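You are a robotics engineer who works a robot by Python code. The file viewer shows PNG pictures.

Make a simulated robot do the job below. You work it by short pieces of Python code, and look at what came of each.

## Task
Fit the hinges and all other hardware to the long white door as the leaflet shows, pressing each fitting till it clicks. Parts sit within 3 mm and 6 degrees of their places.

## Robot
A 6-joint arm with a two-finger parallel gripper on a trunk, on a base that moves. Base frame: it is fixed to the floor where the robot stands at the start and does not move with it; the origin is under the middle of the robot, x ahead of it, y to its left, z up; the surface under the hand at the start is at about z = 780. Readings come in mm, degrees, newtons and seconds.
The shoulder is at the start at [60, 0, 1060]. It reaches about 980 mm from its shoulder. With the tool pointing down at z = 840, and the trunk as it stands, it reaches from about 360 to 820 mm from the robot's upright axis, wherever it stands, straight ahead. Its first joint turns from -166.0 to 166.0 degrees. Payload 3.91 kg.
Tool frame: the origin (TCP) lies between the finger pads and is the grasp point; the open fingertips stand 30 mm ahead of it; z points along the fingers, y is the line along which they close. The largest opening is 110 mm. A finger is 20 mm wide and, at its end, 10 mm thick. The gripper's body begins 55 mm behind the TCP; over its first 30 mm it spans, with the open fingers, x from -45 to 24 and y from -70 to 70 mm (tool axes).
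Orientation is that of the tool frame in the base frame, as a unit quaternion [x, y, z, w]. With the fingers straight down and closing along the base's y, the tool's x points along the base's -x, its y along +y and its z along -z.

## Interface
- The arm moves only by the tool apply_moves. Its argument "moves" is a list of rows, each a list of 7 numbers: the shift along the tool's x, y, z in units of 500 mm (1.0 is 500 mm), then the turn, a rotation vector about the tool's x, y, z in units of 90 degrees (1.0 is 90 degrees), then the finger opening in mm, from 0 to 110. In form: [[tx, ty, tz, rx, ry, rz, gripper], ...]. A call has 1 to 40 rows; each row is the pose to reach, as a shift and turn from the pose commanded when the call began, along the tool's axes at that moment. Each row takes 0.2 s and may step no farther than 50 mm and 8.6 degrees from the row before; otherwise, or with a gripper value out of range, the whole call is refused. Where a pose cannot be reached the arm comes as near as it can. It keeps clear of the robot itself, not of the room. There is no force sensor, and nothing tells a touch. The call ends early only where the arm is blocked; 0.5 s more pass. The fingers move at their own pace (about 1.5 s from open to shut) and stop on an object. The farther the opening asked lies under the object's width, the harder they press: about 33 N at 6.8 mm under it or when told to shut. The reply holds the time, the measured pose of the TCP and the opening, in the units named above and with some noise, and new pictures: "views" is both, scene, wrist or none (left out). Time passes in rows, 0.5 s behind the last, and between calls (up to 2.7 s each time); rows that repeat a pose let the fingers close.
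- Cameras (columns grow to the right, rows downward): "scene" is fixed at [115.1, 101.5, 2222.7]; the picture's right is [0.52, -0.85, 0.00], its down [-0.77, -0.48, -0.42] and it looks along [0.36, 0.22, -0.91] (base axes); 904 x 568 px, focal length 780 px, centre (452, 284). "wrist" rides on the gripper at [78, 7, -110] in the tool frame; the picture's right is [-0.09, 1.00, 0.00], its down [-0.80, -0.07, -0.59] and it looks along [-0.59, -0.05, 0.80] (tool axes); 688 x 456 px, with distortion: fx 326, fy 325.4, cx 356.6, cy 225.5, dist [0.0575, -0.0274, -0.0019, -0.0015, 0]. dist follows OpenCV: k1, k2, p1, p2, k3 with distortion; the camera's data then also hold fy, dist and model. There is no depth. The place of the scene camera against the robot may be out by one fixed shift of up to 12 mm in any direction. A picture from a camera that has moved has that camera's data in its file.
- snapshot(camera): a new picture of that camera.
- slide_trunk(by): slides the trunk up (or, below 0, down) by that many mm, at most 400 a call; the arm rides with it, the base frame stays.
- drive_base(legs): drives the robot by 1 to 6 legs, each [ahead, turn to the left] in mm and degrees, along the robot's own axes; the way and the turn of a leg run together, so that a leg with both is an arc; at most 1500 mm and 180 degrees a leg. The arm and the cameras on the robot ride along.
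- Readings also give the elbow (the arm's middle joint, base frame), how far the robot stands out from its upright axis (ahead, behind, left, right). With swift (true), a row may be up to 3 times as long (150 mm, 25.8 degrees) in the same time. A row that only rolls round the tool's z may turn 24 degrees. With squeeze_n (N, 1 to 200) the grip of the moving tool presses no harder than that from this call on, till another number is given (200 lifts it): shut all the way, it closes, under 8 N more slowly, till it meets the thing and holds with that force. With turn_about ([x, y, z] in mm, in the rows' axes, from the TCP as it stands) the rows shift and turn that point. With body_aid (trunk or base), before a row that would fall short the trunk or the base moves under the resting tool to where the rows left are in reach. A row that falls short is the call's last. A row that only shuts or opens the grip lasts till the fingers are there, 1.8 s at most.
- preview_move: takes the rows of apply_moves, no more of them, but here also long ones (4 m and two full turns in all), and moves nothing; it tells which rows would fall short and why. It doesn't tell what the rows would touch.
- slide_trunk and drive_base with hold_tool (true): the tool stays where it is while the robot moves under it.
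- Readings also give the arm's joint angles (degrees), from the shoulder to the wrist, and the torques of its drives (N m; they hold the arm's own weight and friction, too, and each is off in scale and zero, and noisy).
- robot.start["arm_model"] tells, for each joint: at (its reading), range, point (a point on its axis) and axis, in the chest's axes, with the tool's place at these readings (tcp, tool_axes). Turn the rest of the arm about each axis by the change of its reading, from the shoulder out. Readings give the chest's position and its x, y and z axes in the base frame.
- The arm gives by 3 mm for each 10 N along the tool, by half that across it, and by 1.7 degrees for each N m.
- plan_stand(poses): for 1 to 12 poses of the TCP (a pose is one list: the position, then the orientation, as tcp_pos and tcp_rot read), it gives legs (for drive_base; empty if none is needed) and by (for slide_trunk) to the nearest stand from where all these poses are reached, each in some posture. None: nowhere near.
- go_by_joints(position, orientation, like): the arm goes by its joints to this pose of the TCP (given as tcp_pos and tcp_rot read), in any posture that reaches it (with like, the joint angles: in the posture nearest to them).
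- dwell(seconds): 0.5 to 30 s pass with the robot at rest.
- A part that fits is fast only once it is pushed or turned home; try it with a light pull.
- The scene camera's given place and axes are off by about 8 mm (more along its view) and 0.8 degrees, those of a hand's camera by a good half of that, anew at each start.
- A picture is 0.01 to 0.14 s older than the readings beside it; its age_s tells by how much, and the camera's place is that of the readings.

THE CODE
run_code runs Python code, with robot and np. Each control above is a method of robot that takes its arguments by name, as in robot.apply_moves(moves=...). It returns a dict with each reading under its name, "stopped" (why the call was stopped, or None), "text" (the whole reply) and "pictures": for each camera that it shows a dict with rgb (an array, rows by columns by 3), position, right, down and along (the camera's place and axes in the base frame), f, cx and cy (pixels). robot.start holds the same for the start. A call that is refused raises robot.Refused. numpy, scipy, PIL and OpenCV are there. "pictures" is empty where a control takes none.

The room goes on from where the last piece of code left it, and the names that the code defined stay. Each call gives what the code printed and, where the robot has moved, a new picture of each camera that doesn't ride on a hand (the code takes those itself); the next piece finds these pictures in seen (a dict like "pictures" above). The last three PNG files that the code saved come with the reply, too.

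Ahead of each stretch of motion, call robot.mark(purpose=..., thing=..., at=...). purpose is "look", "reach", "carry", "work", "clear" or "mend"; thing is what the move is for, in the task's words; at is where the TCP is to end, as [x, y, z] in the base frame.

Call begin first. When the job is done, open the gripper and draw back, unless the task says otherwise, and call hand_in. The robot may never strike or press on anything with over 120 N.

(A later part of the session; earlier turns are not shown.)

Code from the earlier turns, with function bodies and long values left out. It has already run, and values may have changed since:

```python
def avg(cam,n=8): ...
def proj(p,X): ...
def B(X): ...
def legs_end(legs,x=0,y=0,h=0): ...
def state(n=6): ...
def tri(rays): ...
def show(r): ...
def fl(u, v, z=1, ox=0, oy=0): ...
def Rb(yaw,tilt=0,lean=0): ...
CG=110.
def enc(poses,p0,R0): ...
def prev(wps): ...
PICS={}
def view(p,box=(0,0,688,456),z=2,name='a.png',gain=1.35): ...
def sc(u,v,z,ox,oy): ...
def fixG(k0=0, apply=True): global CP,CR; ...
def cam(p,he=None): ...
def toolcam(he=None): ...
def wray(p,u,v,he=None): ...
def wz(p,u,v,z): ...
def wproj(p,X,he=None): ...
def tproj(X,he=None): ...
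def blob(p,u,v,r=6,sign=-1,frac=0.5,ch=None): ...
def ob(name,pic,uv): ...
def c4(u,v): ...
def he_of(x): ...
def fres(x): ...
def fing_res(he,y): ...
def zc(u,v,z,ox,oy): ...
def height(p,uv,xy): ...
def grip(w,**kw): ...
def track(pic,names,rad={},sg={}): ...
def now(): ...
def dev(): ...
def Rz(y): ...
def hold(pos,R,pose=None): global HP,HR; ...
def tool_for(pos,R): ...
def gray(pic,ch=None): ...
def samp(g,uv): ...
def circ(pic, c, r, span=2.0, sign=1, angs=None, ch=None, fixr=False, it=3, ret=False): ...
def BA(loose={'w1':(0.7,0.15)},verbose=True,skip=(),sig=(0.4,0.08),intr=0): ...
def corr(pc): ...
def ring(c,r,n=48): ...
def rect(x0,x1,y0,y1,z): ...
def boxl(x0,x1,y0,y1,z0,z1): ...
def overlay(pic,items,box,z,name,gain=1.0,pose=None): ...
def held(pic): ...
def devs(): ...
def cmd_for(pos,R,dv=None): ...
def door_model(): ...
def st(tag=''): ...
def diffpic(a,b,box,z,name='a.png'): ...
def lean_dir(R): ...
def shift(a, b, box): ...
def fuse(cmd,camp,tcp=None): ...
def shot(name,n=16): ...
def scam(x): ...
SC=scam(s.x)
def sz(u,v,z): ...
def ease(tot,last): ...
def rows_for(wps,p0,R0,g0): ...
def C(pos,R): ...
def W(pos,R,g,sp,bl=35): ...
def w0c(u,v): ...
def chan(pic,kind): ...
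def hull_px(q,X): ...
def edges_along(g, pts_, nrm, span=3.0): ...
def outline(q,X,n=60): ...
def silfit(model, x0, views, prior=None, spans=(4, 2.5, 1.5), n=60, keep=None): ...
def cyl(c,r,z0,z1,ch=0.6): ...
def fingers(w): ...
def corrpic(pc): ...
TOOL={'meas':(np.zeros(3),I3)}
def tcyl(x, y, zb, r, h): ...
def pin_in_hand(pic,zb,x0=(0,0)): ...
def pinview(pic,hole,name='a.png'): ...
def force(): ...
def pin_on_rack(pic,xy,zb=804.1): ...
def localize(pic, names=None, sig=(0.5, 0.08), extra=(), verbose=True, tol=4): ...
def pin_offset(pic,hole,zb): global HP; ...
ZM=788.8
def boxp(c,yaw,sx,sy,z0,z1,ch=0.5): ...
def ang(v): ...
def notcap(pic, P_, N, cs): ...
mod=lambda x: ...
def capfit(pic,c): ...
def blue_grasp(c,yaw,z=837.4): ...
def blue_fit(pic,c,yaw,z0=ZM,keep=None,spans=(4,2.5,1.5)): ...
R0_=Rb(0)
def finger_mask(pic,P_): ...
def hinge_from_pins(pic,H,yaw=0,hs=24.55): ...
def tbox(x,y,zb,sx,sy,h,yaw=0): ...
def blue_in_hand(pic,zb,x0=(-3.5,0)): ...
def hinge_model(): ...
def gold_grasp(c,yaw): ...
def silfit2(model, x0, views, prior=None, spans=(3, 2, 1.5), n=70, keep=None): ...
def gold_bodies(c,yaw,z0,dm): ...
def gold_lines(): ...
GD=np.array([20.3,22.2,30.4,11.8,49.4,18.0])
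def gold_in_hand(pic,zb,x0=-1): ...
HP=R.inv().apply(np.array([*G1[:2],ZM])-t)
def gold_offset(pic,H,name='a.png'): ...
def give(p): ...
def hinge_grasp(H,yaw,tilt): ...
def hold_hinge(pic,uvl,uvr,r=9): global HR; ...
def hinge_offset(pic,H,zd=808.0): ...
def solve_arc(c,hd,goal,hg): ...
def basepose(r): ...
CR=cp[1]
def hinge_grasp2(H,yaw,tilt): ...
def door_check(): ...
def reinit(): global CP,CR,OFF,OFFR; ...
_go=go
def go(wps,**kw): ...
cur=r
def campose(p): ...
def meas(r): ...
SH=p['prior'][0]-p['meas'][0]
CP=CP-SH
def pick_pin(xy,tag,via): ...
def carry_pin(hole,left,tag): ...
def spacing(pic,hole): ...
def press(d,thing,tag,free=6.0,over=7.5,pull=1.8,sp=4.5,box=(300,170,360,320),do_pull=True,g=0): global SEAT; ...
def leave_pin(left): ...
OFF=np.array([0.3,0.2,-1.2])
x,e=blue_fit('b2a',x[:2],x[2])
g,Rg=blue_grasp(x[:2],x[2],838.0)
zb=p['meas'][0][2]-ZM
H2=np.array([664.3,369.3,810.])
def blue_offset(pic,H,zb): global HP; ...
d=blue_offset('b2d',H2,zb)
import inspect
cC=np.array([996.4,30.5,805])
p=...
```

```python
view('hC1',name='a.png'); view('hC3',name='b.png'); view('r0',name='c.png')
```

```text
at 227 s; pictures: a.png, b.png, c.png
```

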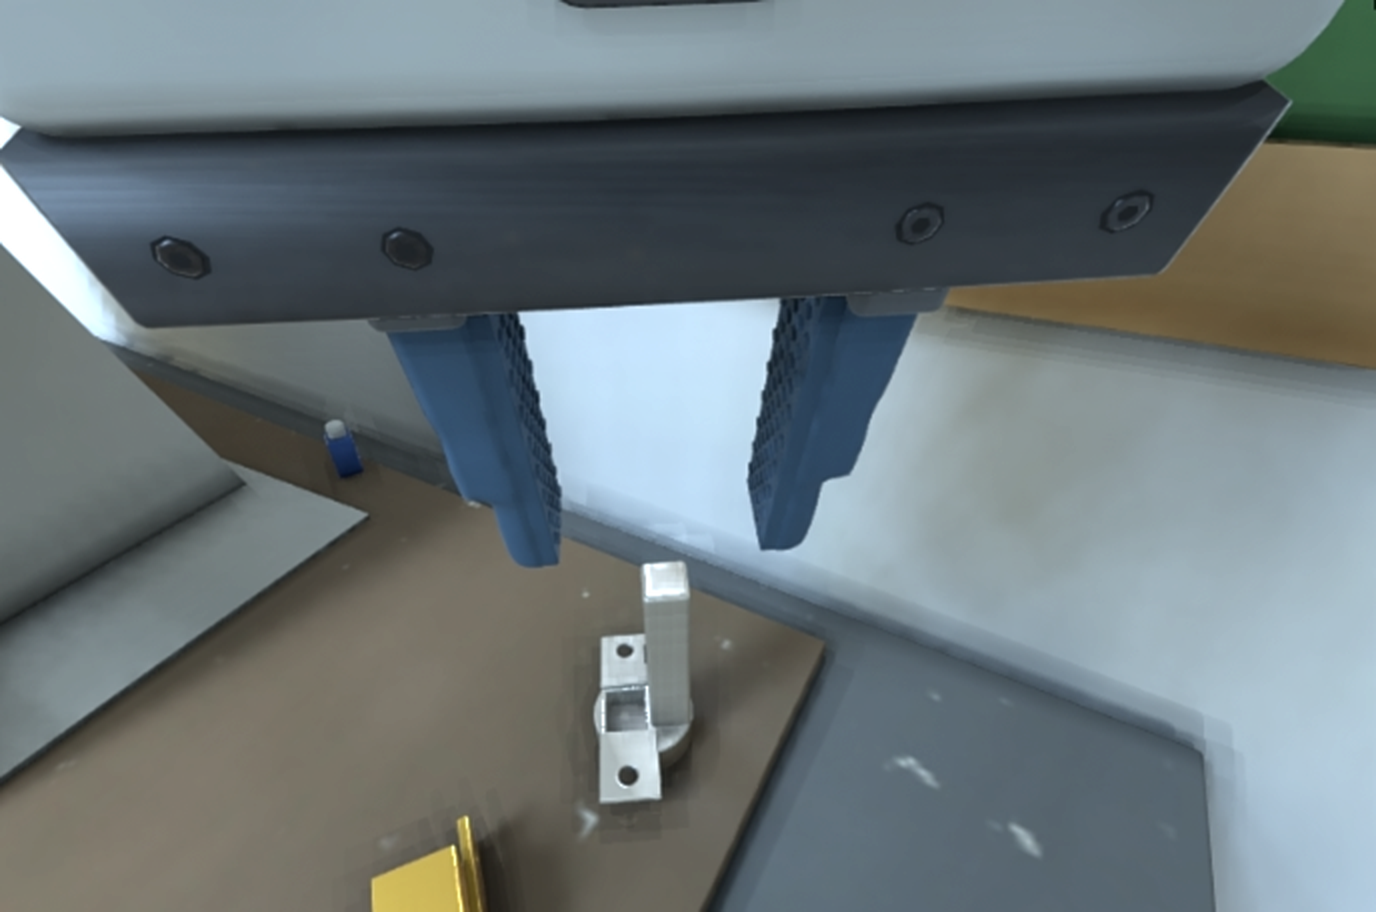

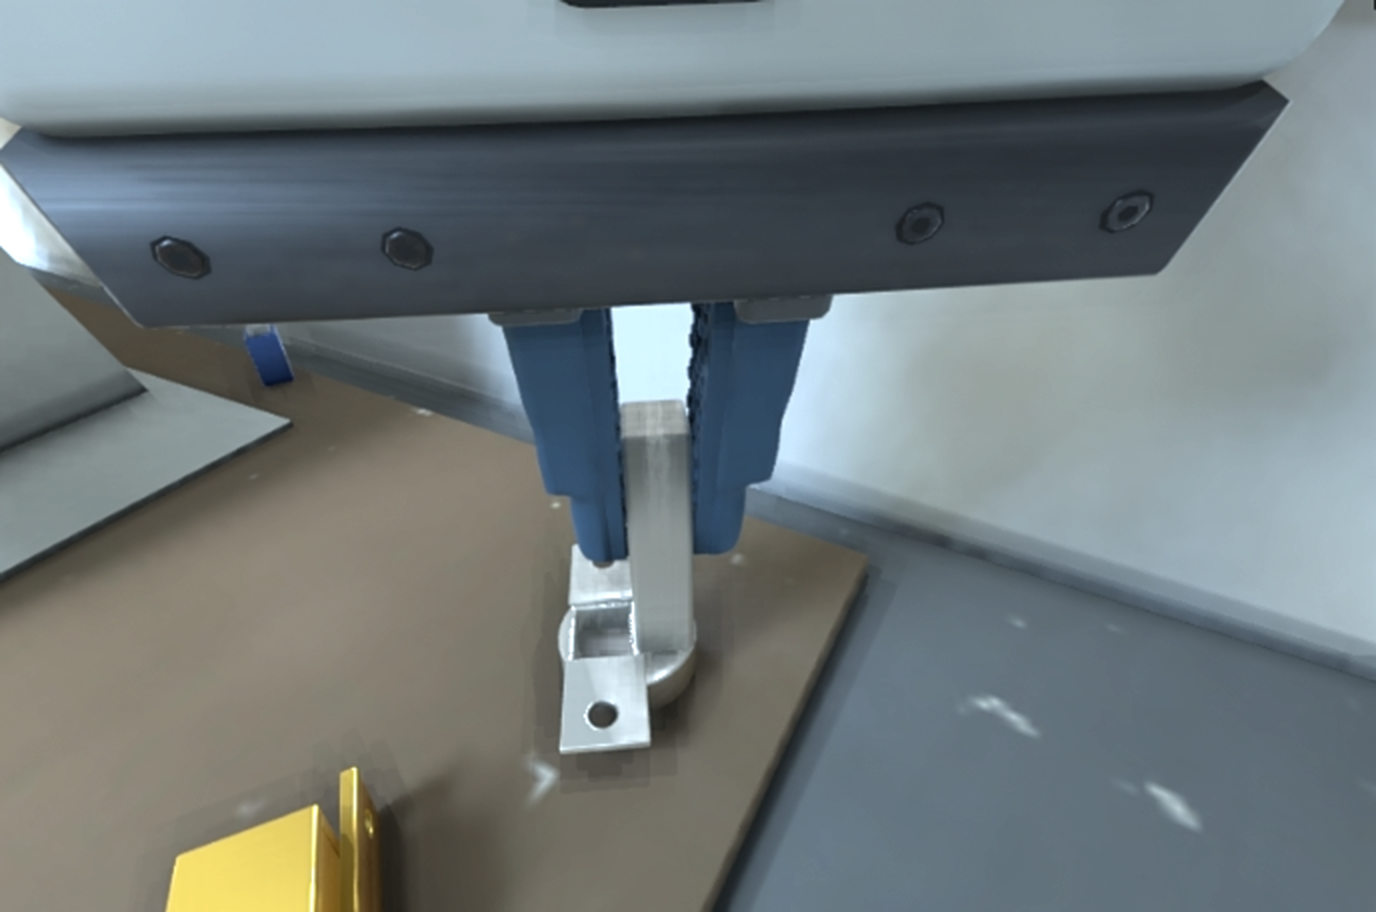

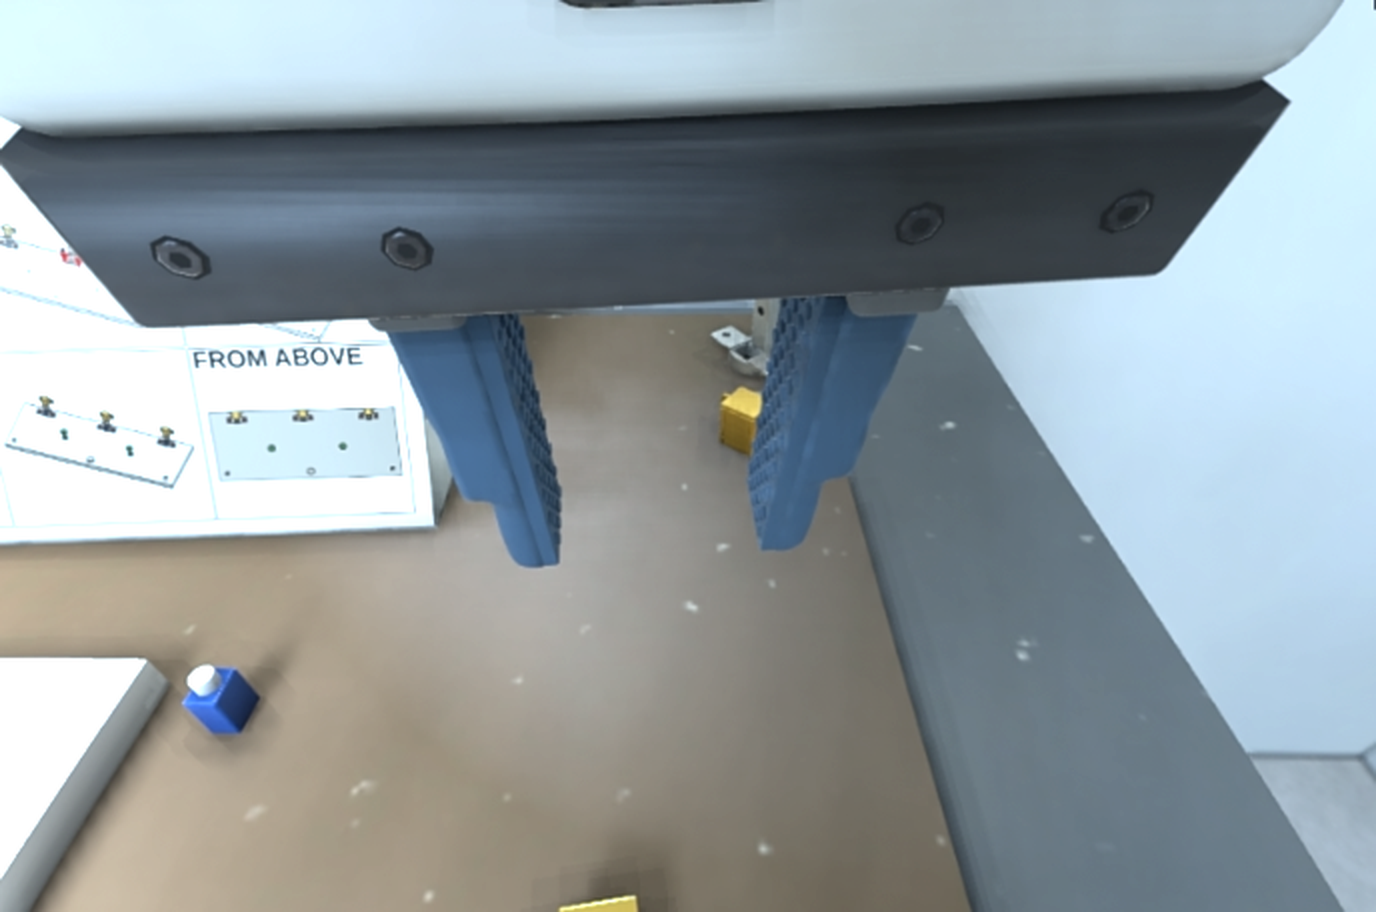

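```python
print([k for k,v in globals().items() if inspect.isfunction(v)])
am=robot.start['arm_model']; print(am)
print({k:cur[k] for k in cur if k not in('pictures','text')})
S=seen['scene']['rgb']
from PIL import Image
Image.fromarray(S[150:450,700:904]).resize((816,1200),Image.LANCZOS).save('a.png')
Image.fromarray(S[100:330,0:300]).resize((1200,920),Image.LANCZOS).save('b.png')
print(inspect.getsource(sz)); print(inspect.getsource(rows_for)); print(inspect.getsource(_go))
```

```text
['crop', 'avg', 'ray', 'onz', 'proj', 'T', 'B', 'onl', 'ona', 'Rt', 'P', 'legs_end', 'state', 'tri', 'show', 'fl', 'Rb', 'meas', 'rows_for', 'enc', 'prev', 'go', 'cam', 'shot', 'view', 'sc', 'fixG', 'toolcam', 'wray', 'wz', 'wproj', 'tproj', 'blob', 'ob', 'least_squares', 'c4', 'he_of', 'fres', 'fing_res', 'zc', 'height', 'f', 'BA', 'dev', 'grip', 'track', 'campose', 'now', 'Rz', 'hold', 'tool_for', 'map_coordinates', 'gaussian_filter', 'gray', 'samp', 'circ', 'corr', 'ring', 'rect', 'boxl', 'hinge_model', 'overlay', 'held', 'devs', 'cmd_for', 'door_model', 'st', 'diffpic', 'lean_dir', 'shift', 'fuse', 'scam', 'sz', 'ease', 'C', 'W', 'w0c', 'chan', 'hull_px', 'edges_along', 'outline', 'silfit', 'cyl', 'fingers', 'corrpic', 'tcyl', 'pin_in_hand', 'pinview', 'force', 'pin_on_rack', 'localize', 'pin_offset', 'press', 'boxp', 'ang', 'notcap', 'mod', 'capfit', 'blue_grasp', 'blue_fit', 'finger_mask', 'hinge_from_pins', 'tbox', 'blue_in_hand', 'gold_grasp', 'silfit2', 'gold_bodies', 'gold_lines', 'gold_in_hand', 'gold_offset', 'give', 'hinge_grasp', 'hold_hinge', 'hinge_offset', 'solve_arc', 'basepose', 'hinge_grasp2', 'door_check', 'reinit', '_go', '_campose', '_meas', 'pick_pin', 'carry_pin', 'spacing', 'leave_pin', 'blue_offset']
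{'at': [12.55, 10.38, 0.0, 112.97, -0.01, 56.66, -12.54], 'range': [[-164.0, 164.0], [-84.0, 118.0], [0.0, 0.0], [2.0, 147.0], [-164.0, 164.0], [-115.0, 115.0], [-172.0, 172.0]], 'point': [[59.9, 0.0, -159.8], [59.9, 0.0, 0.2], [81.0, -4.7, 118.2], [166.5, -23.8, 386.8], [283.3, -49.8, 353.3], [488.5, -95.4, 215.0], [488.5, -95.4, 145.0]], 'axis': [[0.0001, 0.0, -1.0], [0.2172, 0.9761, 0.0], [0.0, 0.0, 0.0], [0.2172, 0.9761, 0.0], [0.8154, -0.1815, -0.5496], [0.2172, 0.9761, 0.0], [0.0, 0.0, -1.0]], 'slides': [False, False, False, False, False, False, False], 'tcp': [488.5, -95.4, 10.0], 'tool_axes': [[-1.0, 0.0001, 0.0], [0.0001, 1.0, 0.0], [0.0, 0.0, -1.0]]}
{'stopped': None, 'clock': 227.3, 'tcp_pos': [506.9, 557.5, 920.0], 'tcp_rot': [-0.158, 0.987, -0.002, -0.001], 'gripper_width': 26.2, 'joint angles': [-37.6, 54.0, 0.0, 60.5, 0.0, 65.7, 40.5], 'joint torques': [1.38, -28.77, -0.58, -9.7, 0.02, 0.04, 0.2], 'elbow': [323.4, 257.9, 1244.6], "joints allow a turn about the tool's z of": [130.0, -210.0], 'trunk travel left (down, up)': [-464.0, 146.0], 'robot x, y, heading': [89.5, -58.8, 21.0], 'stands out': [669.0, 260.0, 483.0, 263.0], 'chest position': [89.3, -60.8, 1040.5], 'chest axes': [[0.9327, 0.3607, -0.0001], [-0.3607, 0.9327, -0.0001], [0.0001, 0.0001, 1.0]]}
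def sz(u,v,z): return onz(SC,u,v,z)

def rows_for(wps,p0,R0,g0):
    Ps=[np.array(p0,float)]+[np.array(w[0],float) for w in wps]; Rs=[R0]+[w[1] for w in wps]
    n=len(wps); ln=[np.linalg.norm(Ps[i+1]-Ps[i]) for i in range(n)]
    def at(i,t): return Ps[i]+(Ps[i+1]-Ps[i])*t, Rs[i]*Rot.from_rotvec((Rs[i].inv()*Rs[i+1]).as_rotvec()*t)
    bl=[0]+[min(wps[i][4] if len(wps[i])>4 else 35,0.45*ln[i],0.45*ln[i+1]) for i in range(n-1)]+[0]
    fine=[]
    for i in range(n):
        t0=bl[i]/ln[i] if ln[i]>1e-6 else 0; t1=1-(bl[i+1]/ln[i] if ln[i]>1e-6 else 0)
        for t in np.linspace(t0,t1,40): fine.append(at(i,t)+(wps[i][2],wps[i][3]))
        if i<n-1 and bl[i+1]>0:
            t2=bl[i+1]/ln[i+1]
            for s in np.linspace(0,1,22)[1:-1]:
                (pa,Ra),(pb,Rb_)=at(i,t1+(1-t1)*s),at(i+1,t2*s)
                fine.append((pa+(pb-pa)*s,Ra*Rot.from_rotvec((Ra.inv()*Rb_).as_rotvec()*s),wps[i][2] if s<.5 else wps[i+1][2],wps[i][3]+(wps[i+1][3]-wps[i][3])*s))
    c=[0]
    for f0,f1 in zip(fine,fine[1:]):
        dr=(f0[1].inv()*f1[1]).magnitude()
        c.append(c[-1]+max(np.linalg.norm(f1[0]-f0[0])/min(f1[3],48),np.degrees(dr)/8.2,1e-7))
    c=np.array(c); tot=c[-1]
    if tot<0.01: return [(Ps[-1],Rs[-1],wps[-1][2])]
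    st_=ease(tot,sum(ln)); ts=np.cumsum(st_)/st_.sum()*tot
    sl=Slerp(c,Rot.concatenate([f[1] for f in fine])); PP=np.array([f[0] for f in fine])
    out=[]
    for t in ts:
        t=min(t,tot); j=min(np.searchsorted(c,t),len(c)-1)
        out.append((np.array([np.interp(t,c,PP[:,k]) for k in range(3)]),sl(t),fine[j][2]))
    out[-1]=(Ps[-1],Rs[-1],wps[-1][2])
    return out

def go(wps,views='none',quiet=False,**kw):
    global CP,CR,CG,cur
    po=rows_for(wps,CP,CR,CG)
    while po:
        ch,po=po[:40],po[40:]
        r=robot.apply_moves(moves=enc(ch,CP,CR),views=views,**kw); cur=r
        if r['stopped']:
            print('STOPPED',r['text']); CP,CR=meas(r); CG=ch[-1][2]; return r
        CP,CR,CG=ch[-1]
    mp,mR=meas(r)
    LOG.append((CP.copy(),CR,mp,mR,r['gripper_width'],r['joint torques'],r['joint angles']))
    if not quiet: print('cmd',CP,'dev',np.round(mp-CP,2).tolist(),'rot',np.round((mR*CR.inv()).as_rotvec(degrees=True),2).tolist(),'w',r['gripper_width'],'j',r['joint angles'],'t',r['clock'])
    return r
at 227 s; pictures: a.png, b.png
```

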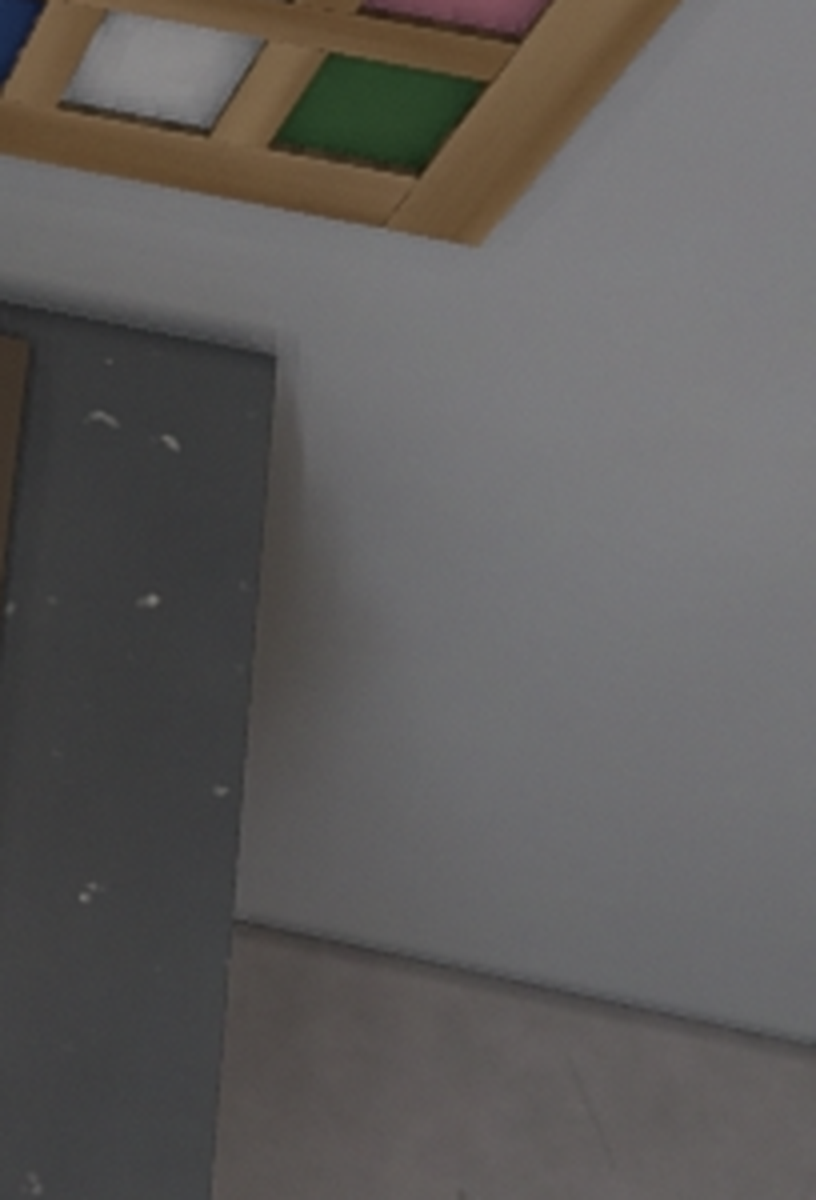

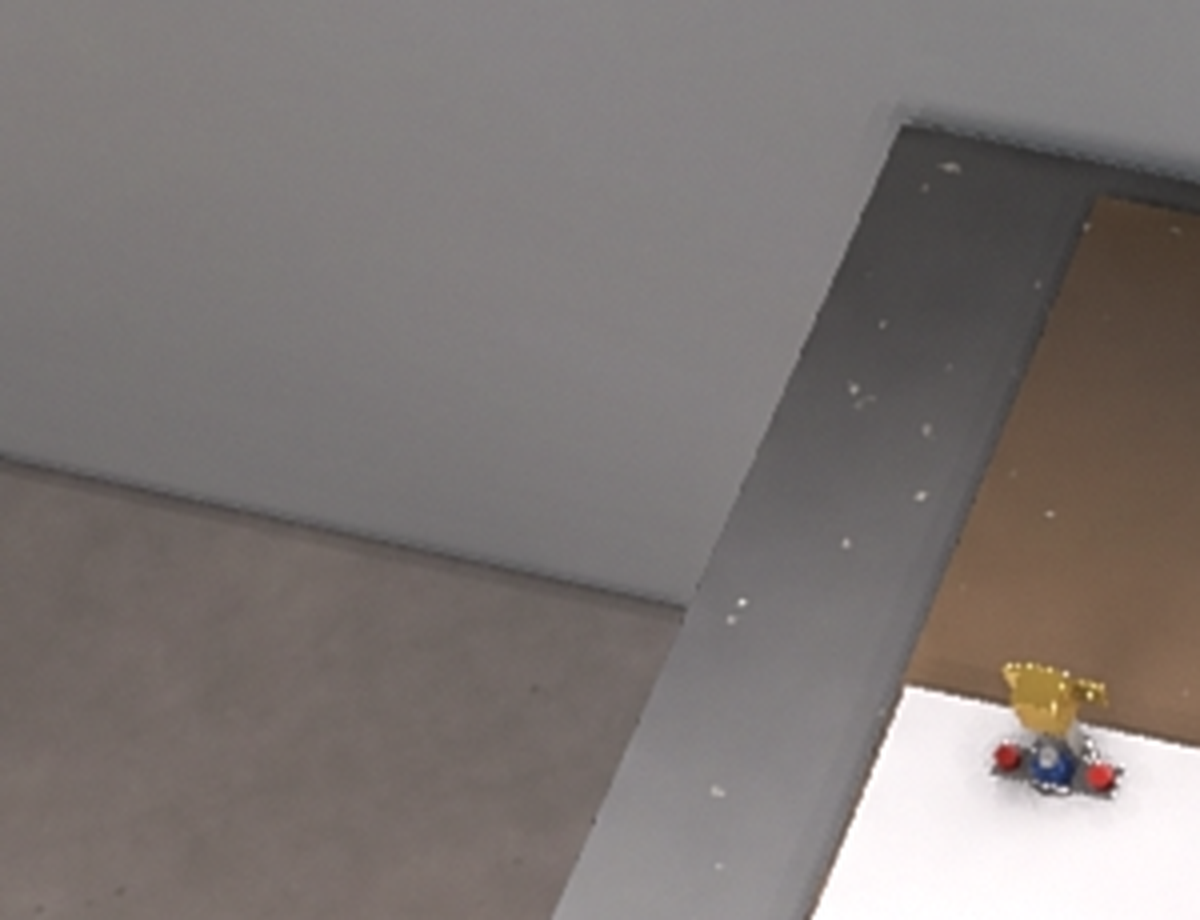

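```python
for u,v in [(700+236/4-.5,150+920/4-.5),(700+812/4-.5,150+1044/4-.5),(0/4,100+458/4-.5),(684/4-.5,100+610/4-.5)]:
    print('wall-floor',sz(u,v,0))
for u,v in [(700+275/4-.5,150+356/4-.5),(902/4-.5,100+127/4-.5)]: print('table corner',sz(u,v,786))
# gripper outline from the wrist picture
for nm,(u,v) in dict(barL=(147/2,326/2),barR=(1160/2,272/2),barL2=(0,150/2),barR2=(1289/2,100/2),whiteL=(20/2,125/2),whiteR=(1340/2,20/2)).items():
    o,d=wray(TOOL,u,v) if True else None
    for xx in (12,24):
        s=(xx-o[0])/d[0]; print(nm,xx,np.round(o+s*d,1))
print(TOOL)
```

```text
wall-floor [1038.1 -626.8    0. ]
wall-floor [ 1038.4 -1037.5     0. ]
wall-floor [1043.7 1828.6    0. ]
wall-floor [1039.6 1228.3    0. ]
table corner [1027.7 -377.5  786. ]
table corner [1028.2  813.1  786. ]
barL 12 [ 12.   64.2 -46.7]
barL 24 [ 24.   53.6 -56.9]
barR 12 [ 12.  -66.6 -46.7]
barR 24 [ 24.  -53.8 -56.9]
barL2 12 [ 12.   64.1 -69.5]
barL2 24 [ 24.   53.6 -75.6]
barR2 12 [ 12.  -66.6 -69. ]
barR2 24 [ 24.  -53.8 -75.2]
whiteL 12 [ 12.   60.6 -71.7]
whiteL 24 [ 24.   50.6 -77.5]
whiteR 12 [ 12.  -65.9 -76.8]
whiteR 24 [ 24.  -53.2 -81.6]
{'meas': (array([0., 0., 0.]), Rotation.from_matrix(array([[1., 0., 0.],
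                            [0., 1., 0.],
                            [0., 0., 1.]])))}
at 227 s; pictures: none, as the robot has not moved
```

```python
cC=np.array([996.4,30.5]); RC=Rb(55,47); hd=np.array([np.cos(np.radians(55)),np.sin(np.radians(55)),0])
GC=np.array([cC[0],cC[1],823])-16*hd; PRE=np.array([950,-75,875.])
robot.mark(purpose='reach',thing='blue damper',at=list(B(GC)))
r=robot.drive_base(legs=[[60,0]]); cur=r; print(r['text']); print(basepose(r))
reinit(); print(CP,CR.as_quat())
wpsC=[W([705,60,930],Rb(22,19),32,45,80),W([760,-130,925],Rb(44,38),32,45,80),W(PRE,RC,32,35)]
prev(wpsC+[W(GC,RC,32,15)])
```

```text
clock: 228.7
tcp_pos: [561.6, 577.9, 920.5]
tcp_rot: [-0.158, 0.987, -0.002, -0.001]
gripper_width: 26.2
joint angles: [-37.6, 54.0, 0.0, 60.5, 0.1, 65.7, 40.5]
joint torques: [0.75, -28.38, -1.37, -9.4, -0.07, -0.02, 0.27]
elbow: [382.2, 277.5, 1241.7]
trunk travel left (down, up): [-464.0, 146.0]
robot x, y, heading: [146.3, -40.6, 21.1]
stands out: [669.0, 260.0, 483.0, 263.0]
chest position: [144.9, -40.3, 1039.0]
chest axes: [[0.9327, 0.3607, 0.0], [-0.3607, 0.9327, 0.0], [0.0, 0.0, 1.0]]
(array([ 125.1,  -83.5, 1039. ]), np.float64(2.9428173953321277))
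[714.1 372.7 919.6] [ 0.  1. -0. -0.]
26 every row is in reach
at 229 s; pictures: scene
```

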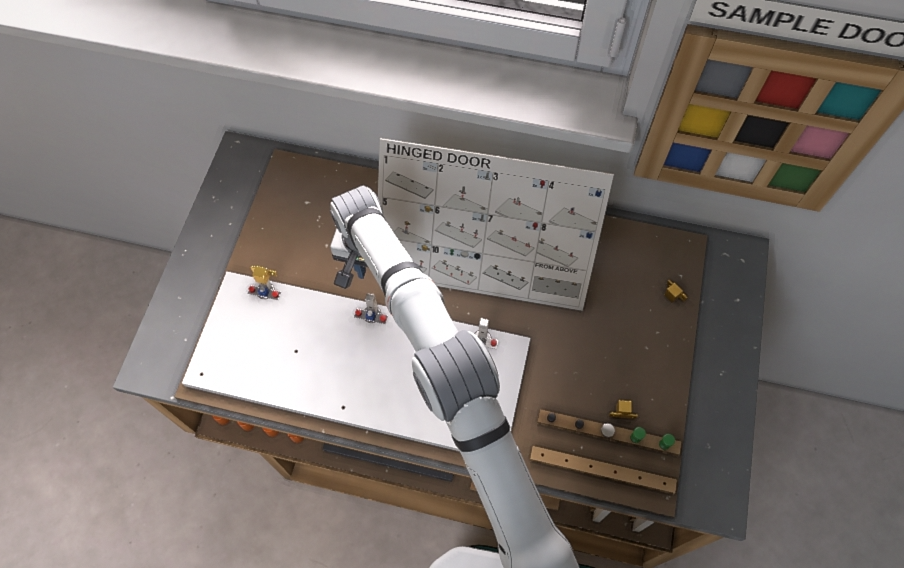

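```python
print(SH, GD)
p=shot('d0',12); view(p)
print(hinge_from_pins('d0',H2))
def boxpts(x0,x1,y0,y1,z0,z1,s=8):
    g=[np.linspace(a,b,max(2,int(abs(b-a)/s)+1)) for a,b in((x0,x1),(y0,y1),(z0,z1))]
    X=np.array(np.meshgrid(*g)).reshape(3,-1).T
    m=np.zeros(len(X),bool)
    for k in range(3): m|=(X[:,k]==g[k][0])|(X[:,k]==g[k][-1])
    return X[m]
def sph(c,r,n=150):
    i=np.arange(n)+.5; ph=np.arccos(1-2*i/n); th=np.pi*(1+5**.5)*i
    return np.array(c)+r*np.c_[np.cos(th)*np.sin(ph),np.sin(th)*np.sin(ph),np.cos(ph)]
def handpts(w):
    return dict(fing=np.vstack([boxpts(-10,10,w/2,w/2+11,10,30,5),boxpts(-10,10,-w/2-11,-w/2,10,30,5),boxpts(-11,11,w/2,w/2+18,-55,10,6),boxpts(-11,11,-w/2-18,-w/2,-55,10,6)]),
      body=boxpts(-45,24,-70,70,-135,-55),cam=sph([78+10,7,-110-14],30),wrist=sph([0,0,-205],55))
def dbox(X,lo,hi): return np.linalg.norm(np.maximum(np.maximum(np.array(lo)-X,X-np.array(hi)),0),axis=1)
b0=np.array([778,-34,790.]); eu=np.array([759,389,790.])-b0; ev=np.array([927,-23,1054.])-b0; Lu,Lv=np.linalg.norm(eu),np.linalg.norm(ev); eu/=Lu; ev/=Lv; en=np.cross(eu,ev); en*=np.sign(en[0])
OBS=dict(board=lambda X:dbox((X-b0)@np.array([eu,ev,en]).T,[0,0,0],[Lu,Lv,8]),wedge=lambda X:dbox(X,[900,57,788],[957,315,900]),plate=lambda X:dbox(X,[790,-24,780],[970,389,792]),
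 wall=lambda X:1045-X[:,0],frame=lambda X:dbox(X,[1025,-700,930],[1100,-100,1500]),sill=lambda X:dbox(X,[990,-55,1055],[1100,1500,1085]),mat=lambda X:X[:,2]-ZM,
 goldB=lambda X:dbox(X,[833,-223,780],[883,-173,826]),goldC=lambda X:dbox(X,[575,-160,780],[625,-110,826]),rack=lambda X:dbox(X,[535,-245,780],[563,15,842]),
 h3=lambda X:dbox(X,[655,120,800],[700,180,873]),h2=lambda X:dbox(X,[655,340,800],[700,400,873]),h1=lambda X:dbox(X,[655,560,800],[700,620,875]),door=lambda X:dbox(X,[447,60,780],[690,680,808]))
def clear(wps,lim=30,skip=()):
    po=rows_for(wps,CP,CR,CG); out={}
    for i,(t,R,w) in enumerate(po):
        for hn,X in handpts(w).items():
            Xw=t+OFF+R.apply(X)
            for on,f_ in OBS.items():
                if on in skip: continue
                d_=f_(Xw).min()
                if d_<lim and d_<out.get((hn,on),(1e9,))[0]: out[(hn,on)]=(round(d_,1),i)
    print(len(po),'rows',out)
clear(wpsC); clear(wpsC+[W(GC,RC,32,15)])
```

```text
[0.3 0.1 0. ] [20.3 22.2 30.4 11.8 49.4 18. ]
(array([664.5, 369.5,  -0.4,   5.8, 810. , 815.4]), 0.3626332471854141)
19 rows {('fing', 'h2'): (np.float64(17.5), 0), ('fing', 'h3'): (np.float64(23.0), 4), ('body', 'board'): (np.float64(15.1), 16), ('body', 'frame'): (np.float64(23.1), 18)}
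26 rows {('fing', 'h2'): (np.float64(17.5), 0), ('fing', 'h3'): (np.float64(22.9), 4), ('body', 'board'): (np.float64(0.0), 21), ('body', 'frame'): (np.float64(13.7), 18), ('cam', 'goldB'): (np.float64(20.0), 19), ('body', 'wall'): (np.float64(5.9), 25), ('fing', 'plate'): (np.float64(5.0), 25), ('fing', 'mat'): (np.float64(6.4), 25), ('fing', 'wedge'): (np.float64(13.5), 25), ('fing', 'wall'): (np.float64(19.2), 25), ('body', 'wedge'): (np.float64(7.3), 25), ('cam', 'mat'): (np.float64(24.6), 25), ('wrist', 'board'): (np.float64(23.7), 25)}
at 229 s; pictures: a.png
```

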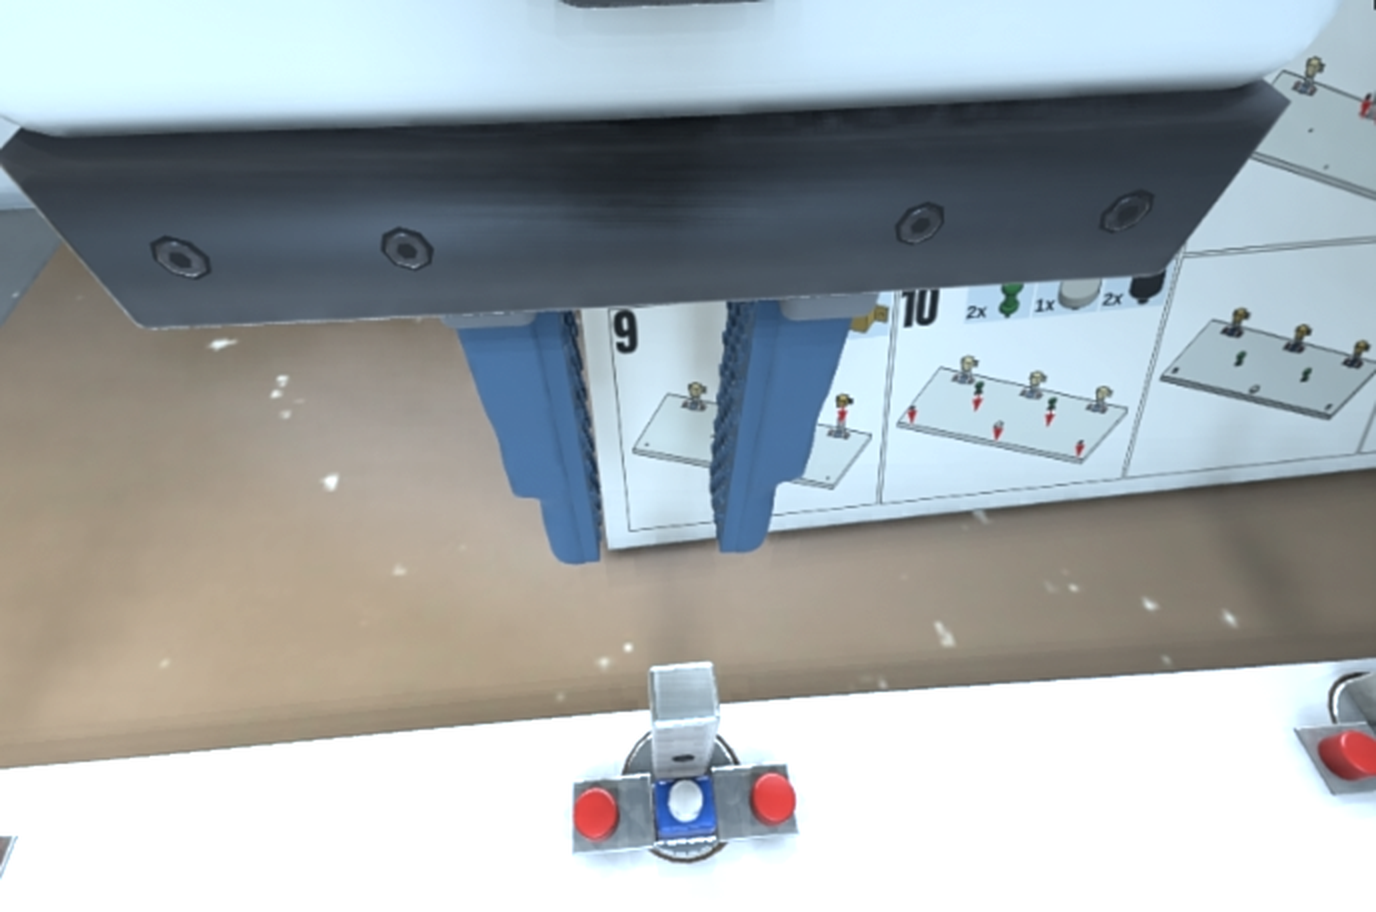

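```python
PRE=np.array([950,-85,872.])
wpsC=[W([705,60,932],Rb(20,18),32,45,80),W([760,-160,925],Rb(44,38),32,45,80),W([890,-140,895],Rb(53,46),32,40,40),W(PRE,RC,32,30)]
clear(wpsC); r=prev(wpsC)
if 'every row' in r['text']:
    go(wpsC); p=shot('b3a',16); view(p)
```

```text
21 rows {('fing', 'h2'): (np.float64(17.6), 0), ('fing', 'h3'): (np.float64(24.0), 4), ('body', 'board'): (np.float64(26.1), 20), ('body', 'frame'): (np.float64(23.1), 20)}
21 every row is in reach
cmd [950. -85. 872.] dev [3.0, 0.96, 1.4] rot [-0.13, -0.04, 0.09] w 31.7 j [13.4, 61.6, 0.0, 63.8, 60.1, 49.9, -104.5] t 233.3
at 233 s; pictures: scene, a.png
```

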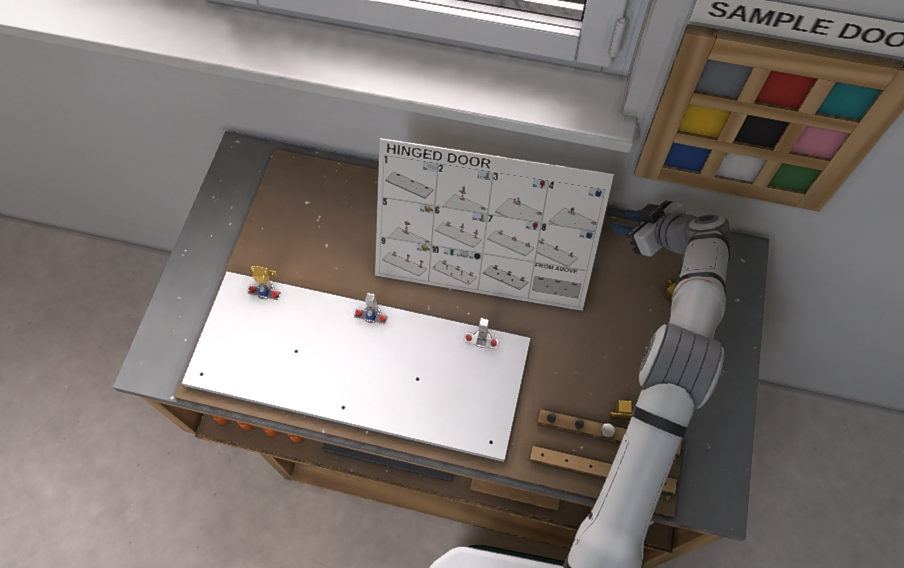

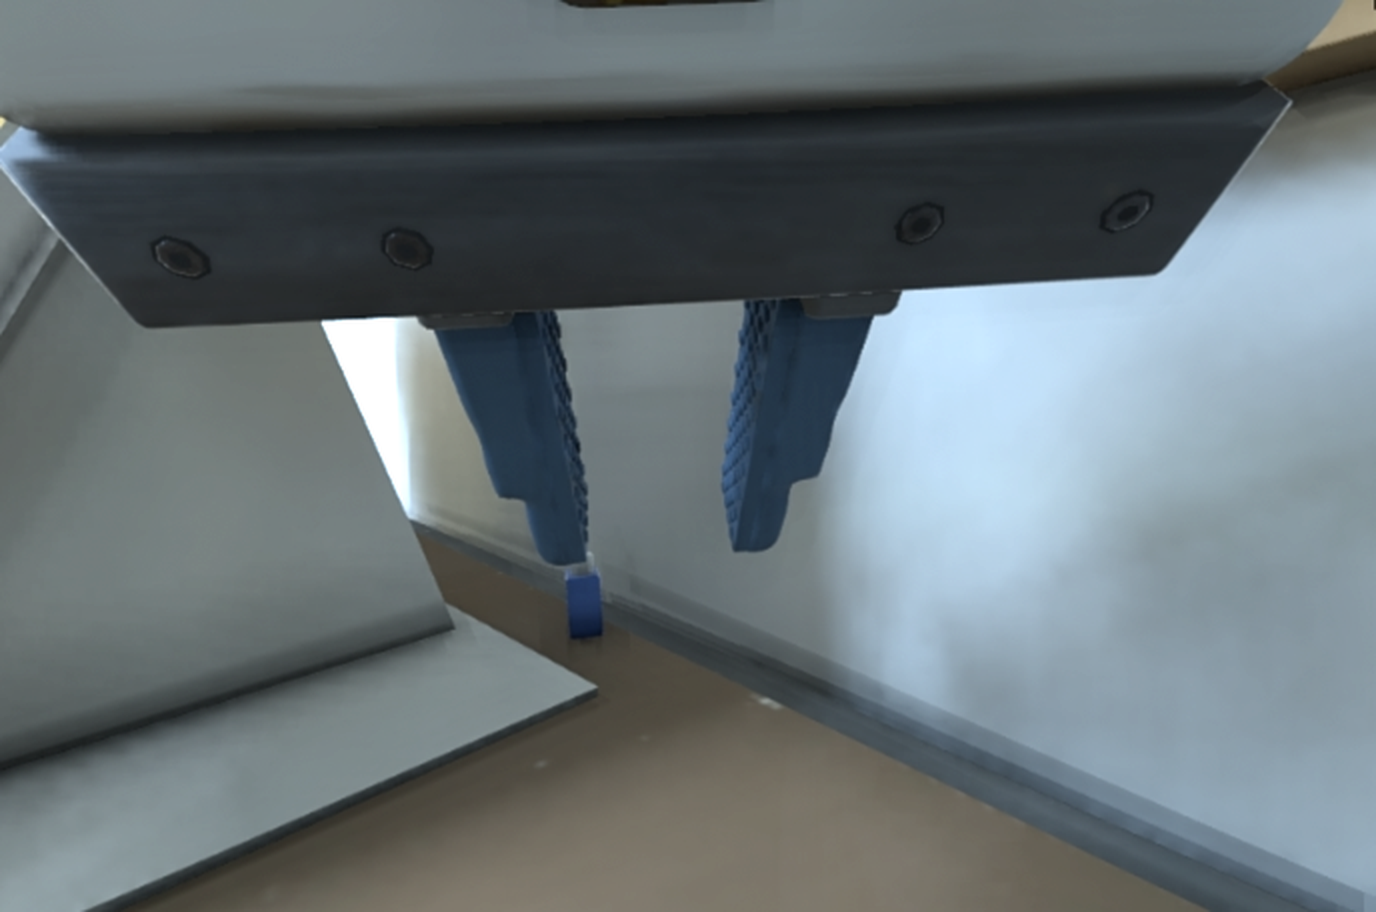

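```python
p=PICS['b3a']; print(p['cmd'][0],p['camp'][0],p['tcp'],p['meas'][0])
view(p,(262,262,332,332),12,'b.png',gain=1.8)
print('plate corner',wz(p,598/2,687/2,792),wz(p,598/2,695/2,ZM),'wedge corner',wz(p,455/2,629/2,792),wz(p,0,770/2,792),'plate edge',wz(p,85/2,908/2,792))
print('blue bottom',wz(p,570/2,637/2,ZM),wz(p,602/2,634/2,ZM))
sp=avg('scene',8); S=sp['rgb']
box=(590,170,760,290); z=7
im=Image.fromarray(np.clip(S[box[1]:box[3],box[0]:box[2]]*1.5,0,255).astype(np.uint8)).resize(((box[2]-box[0])*z,(box[3]-box[1])*z),Image.LANCZOS)
im.save('c.png')
from PIL import ImageDraw
D=ImageDraw.Draw(im); t,R=p['meas']
def sline(a,b,col):
    ua=np.array(proj(SC,a)).ravel(); ub=np.array(proj(SC,b)).ravel()
    D.line([tuple((ua[:2]+.5-box[:2])*z),tuple((ub[:2]+.5-box[:2])*z)],fill=col,width=1)
def sbox(x0,x1,y0,y1,z0,z1,col):
    c=[t+R.apply([x,y,zz]) for x in(x0,x1) for y in(y0,y1) for zz in(z0,z1)]
    for i in range(8):
        for k in(1,2,4):
            if not i&k: sline(c[i],c[i|k],col)
sbox(-24,24,-55,55,-110,-55,(255,0,0)); sbox(-10,10,16,26,0,30,(0,255,0)); sbox(-10,10,-26,-16,0,30,(0,255,0)); sline(t+R.apply([0,0,-205]),t+R.apply([0,0,-135]),(255,255,0))
im.save('a.png')
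```

```text
[950. -85. 872.] [953.9 -84.9 872.5] [953.  -84.  873.4] [951.4 -84.8 872.4]
plate corner [971.5 -21.9 792. ] [972.1 -20.7 788.8] wedge corner [957.7  60.2 792. ] [832.5  54.7 792. ] plate edge [853.5 -26.5 792. ]
blue bottom [989.3  26.1 788.8] [999.6  19.5 788.8]
at 233 s; pictures: b.png, c.png, a.png
```

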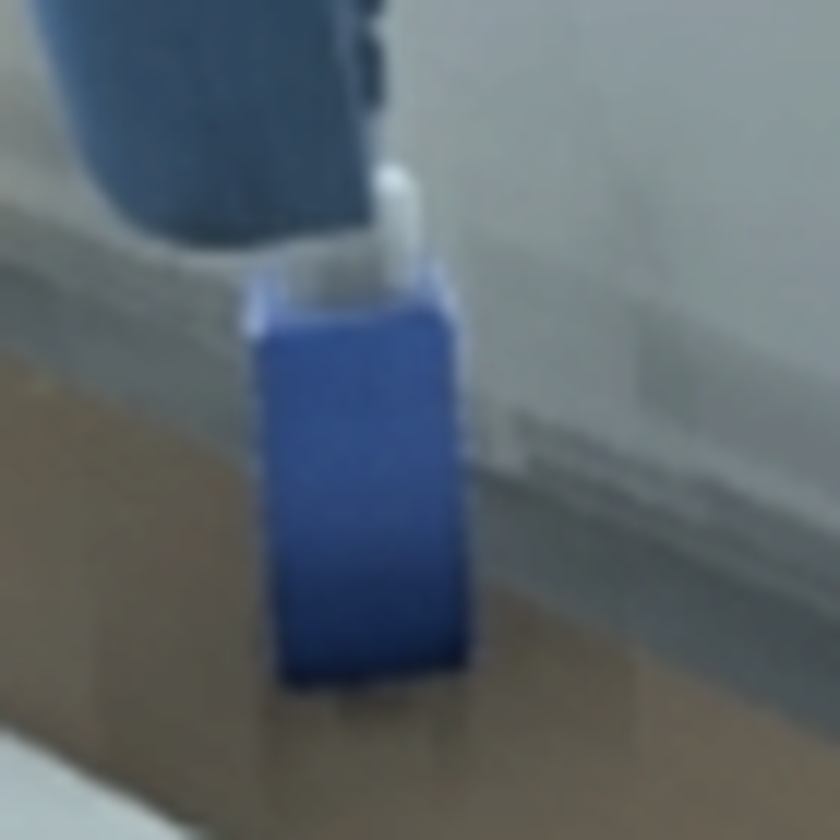

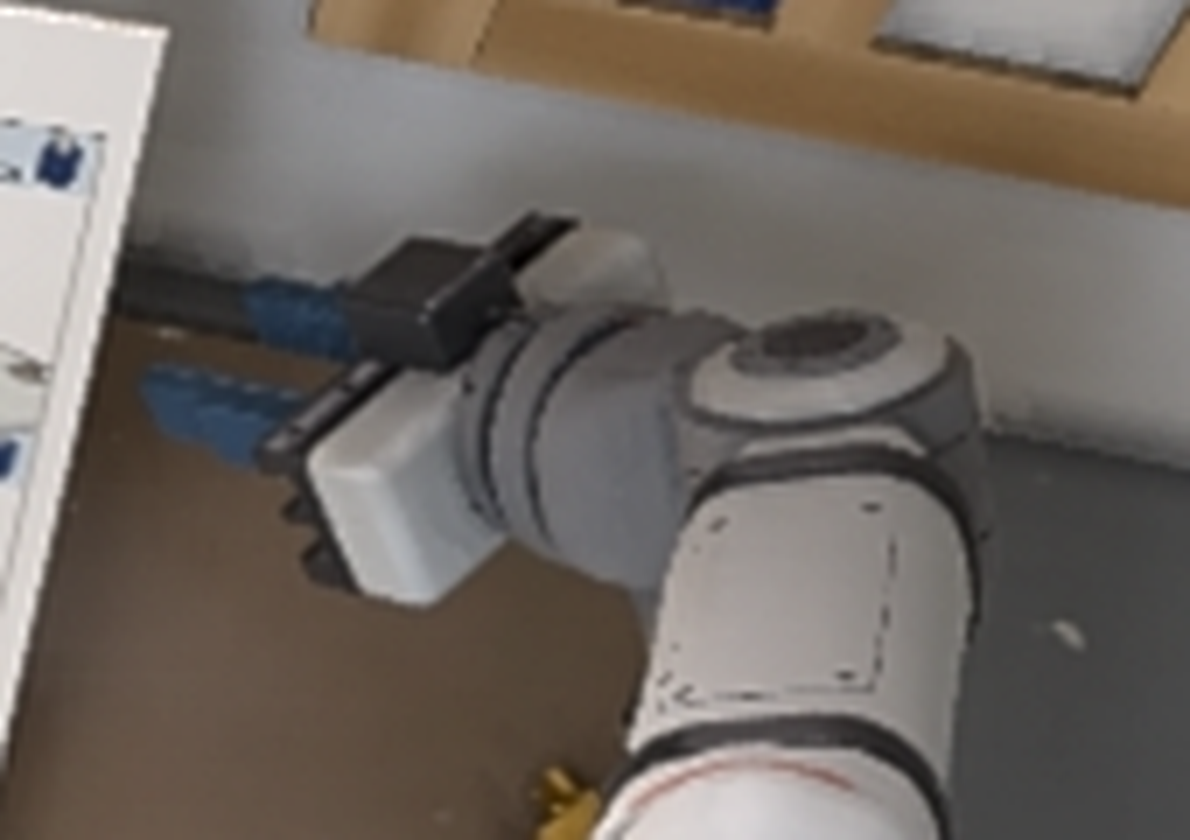

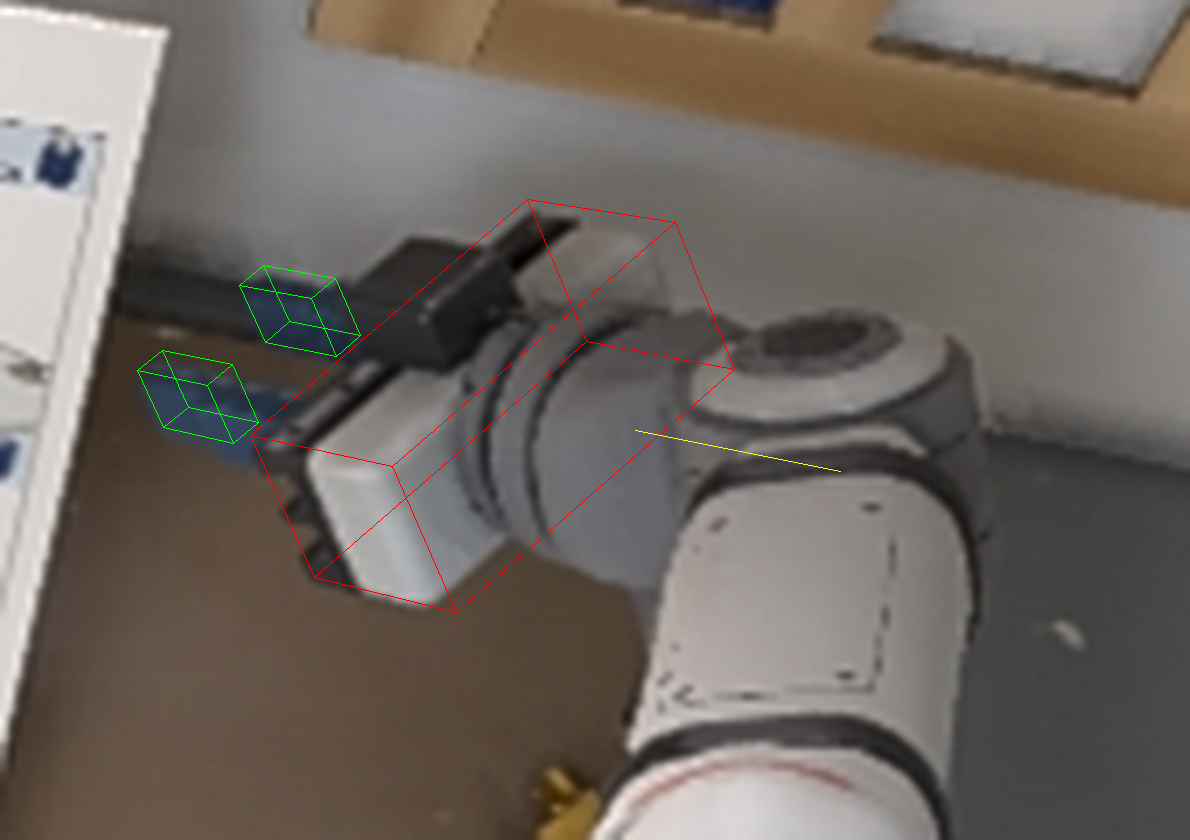

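```python
def cylpts(r,z0,z1,n=24,s=8):
    a=np.linspace(0,2*np.pi,n,endpoint=False)
    return np.vstack([np.c_[r*np.cos(a),r*np.sin(a),np.full(n,zz)] for zz in np.linspace(z0,z1,int(abs(z1-z0)/s)+1)])
def handpts(w):
    return dict(fing=np.vstack([boxpts(-10,10,w/2,w/2+11,10,30,5),boxpts(-10,10,-w/2-11,-w/2,10,30,5),boxpts(-11,11,w/2,w/2+18,-55,10,6),boxpts(-11,11,-w/2-18,-w/2,-55,10,6)]),
      body=np.vstack([boxpts(-24,24,-56,56,-112,-55),boxpts(-46,-24,-22,22,-100,-55),cylpts(42,-205,-112)]),cam=sph([78+10,7,-110-14],30),wrist=sph([0,0,-205],55))
OBS['plate']=lambda X:dbox(X,[790,-25,780],[972,389,792])
OBS['wedge']=lambda X:dbox(X,[830,55,788],[957,315,900])
x,e=silfit(lambda x:[boxp(x[:2],x[2],11.4,15.1,ZM,ZM+24)],[997.5,29.5,-25],[('b3a',PICS['b3a'],chan('b3a','blue'),[0])],keep=lambda pic,P_,N:(N[:,1]>-0.5),spans=(3,2,1.5)); print(x,e)
overlay('b3a',[(boxl(-5.7,5.7,-7.55,7.55,0,24),np.array([x[0],x[1],ZM]),Rz(x[2]),(255,0,0))],(262,262,332,332),12,'a.png',gain=1.8)
for yaw,tilt in [(55,47),(58,47),(61,47),(58,44)]:
    hd=np.array([np.cos(np.radians(yaw)),np.sin(np.radians(yaw)),0]); GC=np.array([x[0],x[1],823])-16*hd
    print(yaw,tilt); clear([W(GC-hd*38+[3,0,12],Rb(yaw,tilt),32,20),W(GC,Rb(yaw,tilt),32,12)],lim=35)
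```

```text
[997.5  28.6 -24.3] 0.11686775468933774
55 47
10 rows {('cam', 'goldB'): (np.float64(14.6), 3), ('fing', 'plate'): (np.float64(4.3), 8), ('fing', 'mat'): (np.float64(6.4), 9), ('body', 'board'): (np.float64(20.4), 4), ('fing', 'wedge'): (np.float64(14.3), 9), ('fing', 'wall'): (np.float64(18.1), 9), ('cam', 'mat'): (np.float64(24.6), 9), ('body', 'wall'): (np.float64(24.5), 9), ('wrist', 'board'): (np.float64(25.8), 9), ('body', 'wedge'): (np.float64(26.9), 9)}
58 47
10 rows {('cam', 'goldB'): (np.float64(11.3), 3), ('fing', 'plate'): (np.float64(3.9), 9), ('fing', 'mat'): (np.float64(6.4), 9), ('body', 'board'): (np.float64(25.0), 4), ('fing', 'wedge'): (np.float64(14.5), 9), ('fing', 'wall'): (np.float64(17.8), 9), ('body', 'wall'): (np.float64(21.1), 9), ('cam', 'mat'): (np.float64(24.6), 9), ('body', 'wedge'): (np.float64(30.5), 9), ('wrist', 'board'): (np.float64(31.8), 9)}
61 47
10 rows {('cam', 'goldB'): (np.float64(10.8), 3), ('fing', 'plate'): (np.float64(3.5), 9), ('fing', 'mat'): (np.float64(6.4), 9), ('body', 'frame'): (np.float64(29.7), 5), ('body', 'board'): (np.float64(30.3), 4), ('fing', 'wedge'): (np.float64(14.9), 9), ('fing', 'wall'): (np.float64(17.7), 9), ('body', 'wall'): (np.float64(17.8), 9), ('cam', 'mat'): (np.float64(24.6), 9), ('body', 'wedge'): (np.float64(34.1), 9)}
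58 44
10 rows {('cam', 'goldB'): (np.float64(17.6), 3), ('fing', 'plate'): (np.float64(2.8), 9), ('fing', 'mat'): (np.float64(5.7), 9), ('body', 'board'): (np.float64(24.2), 4), ('body', 'frame'): (np.float64(34.3), 5), ('fing', 'wedge'): (np.float64(14.5), 9), ('fing', 'wall'): (np.float64(18.2), 9), ('body', 'wall'): (np.float64(19.6), 9), ('wrist', 'board'): (np.float64(26.1), 9), ('body', 'wedge'): (np.float64(28.0), 9), ('cam', 'mat'): (np.float64(32.5), 9)}
at 233 s; pictures: a.png
```

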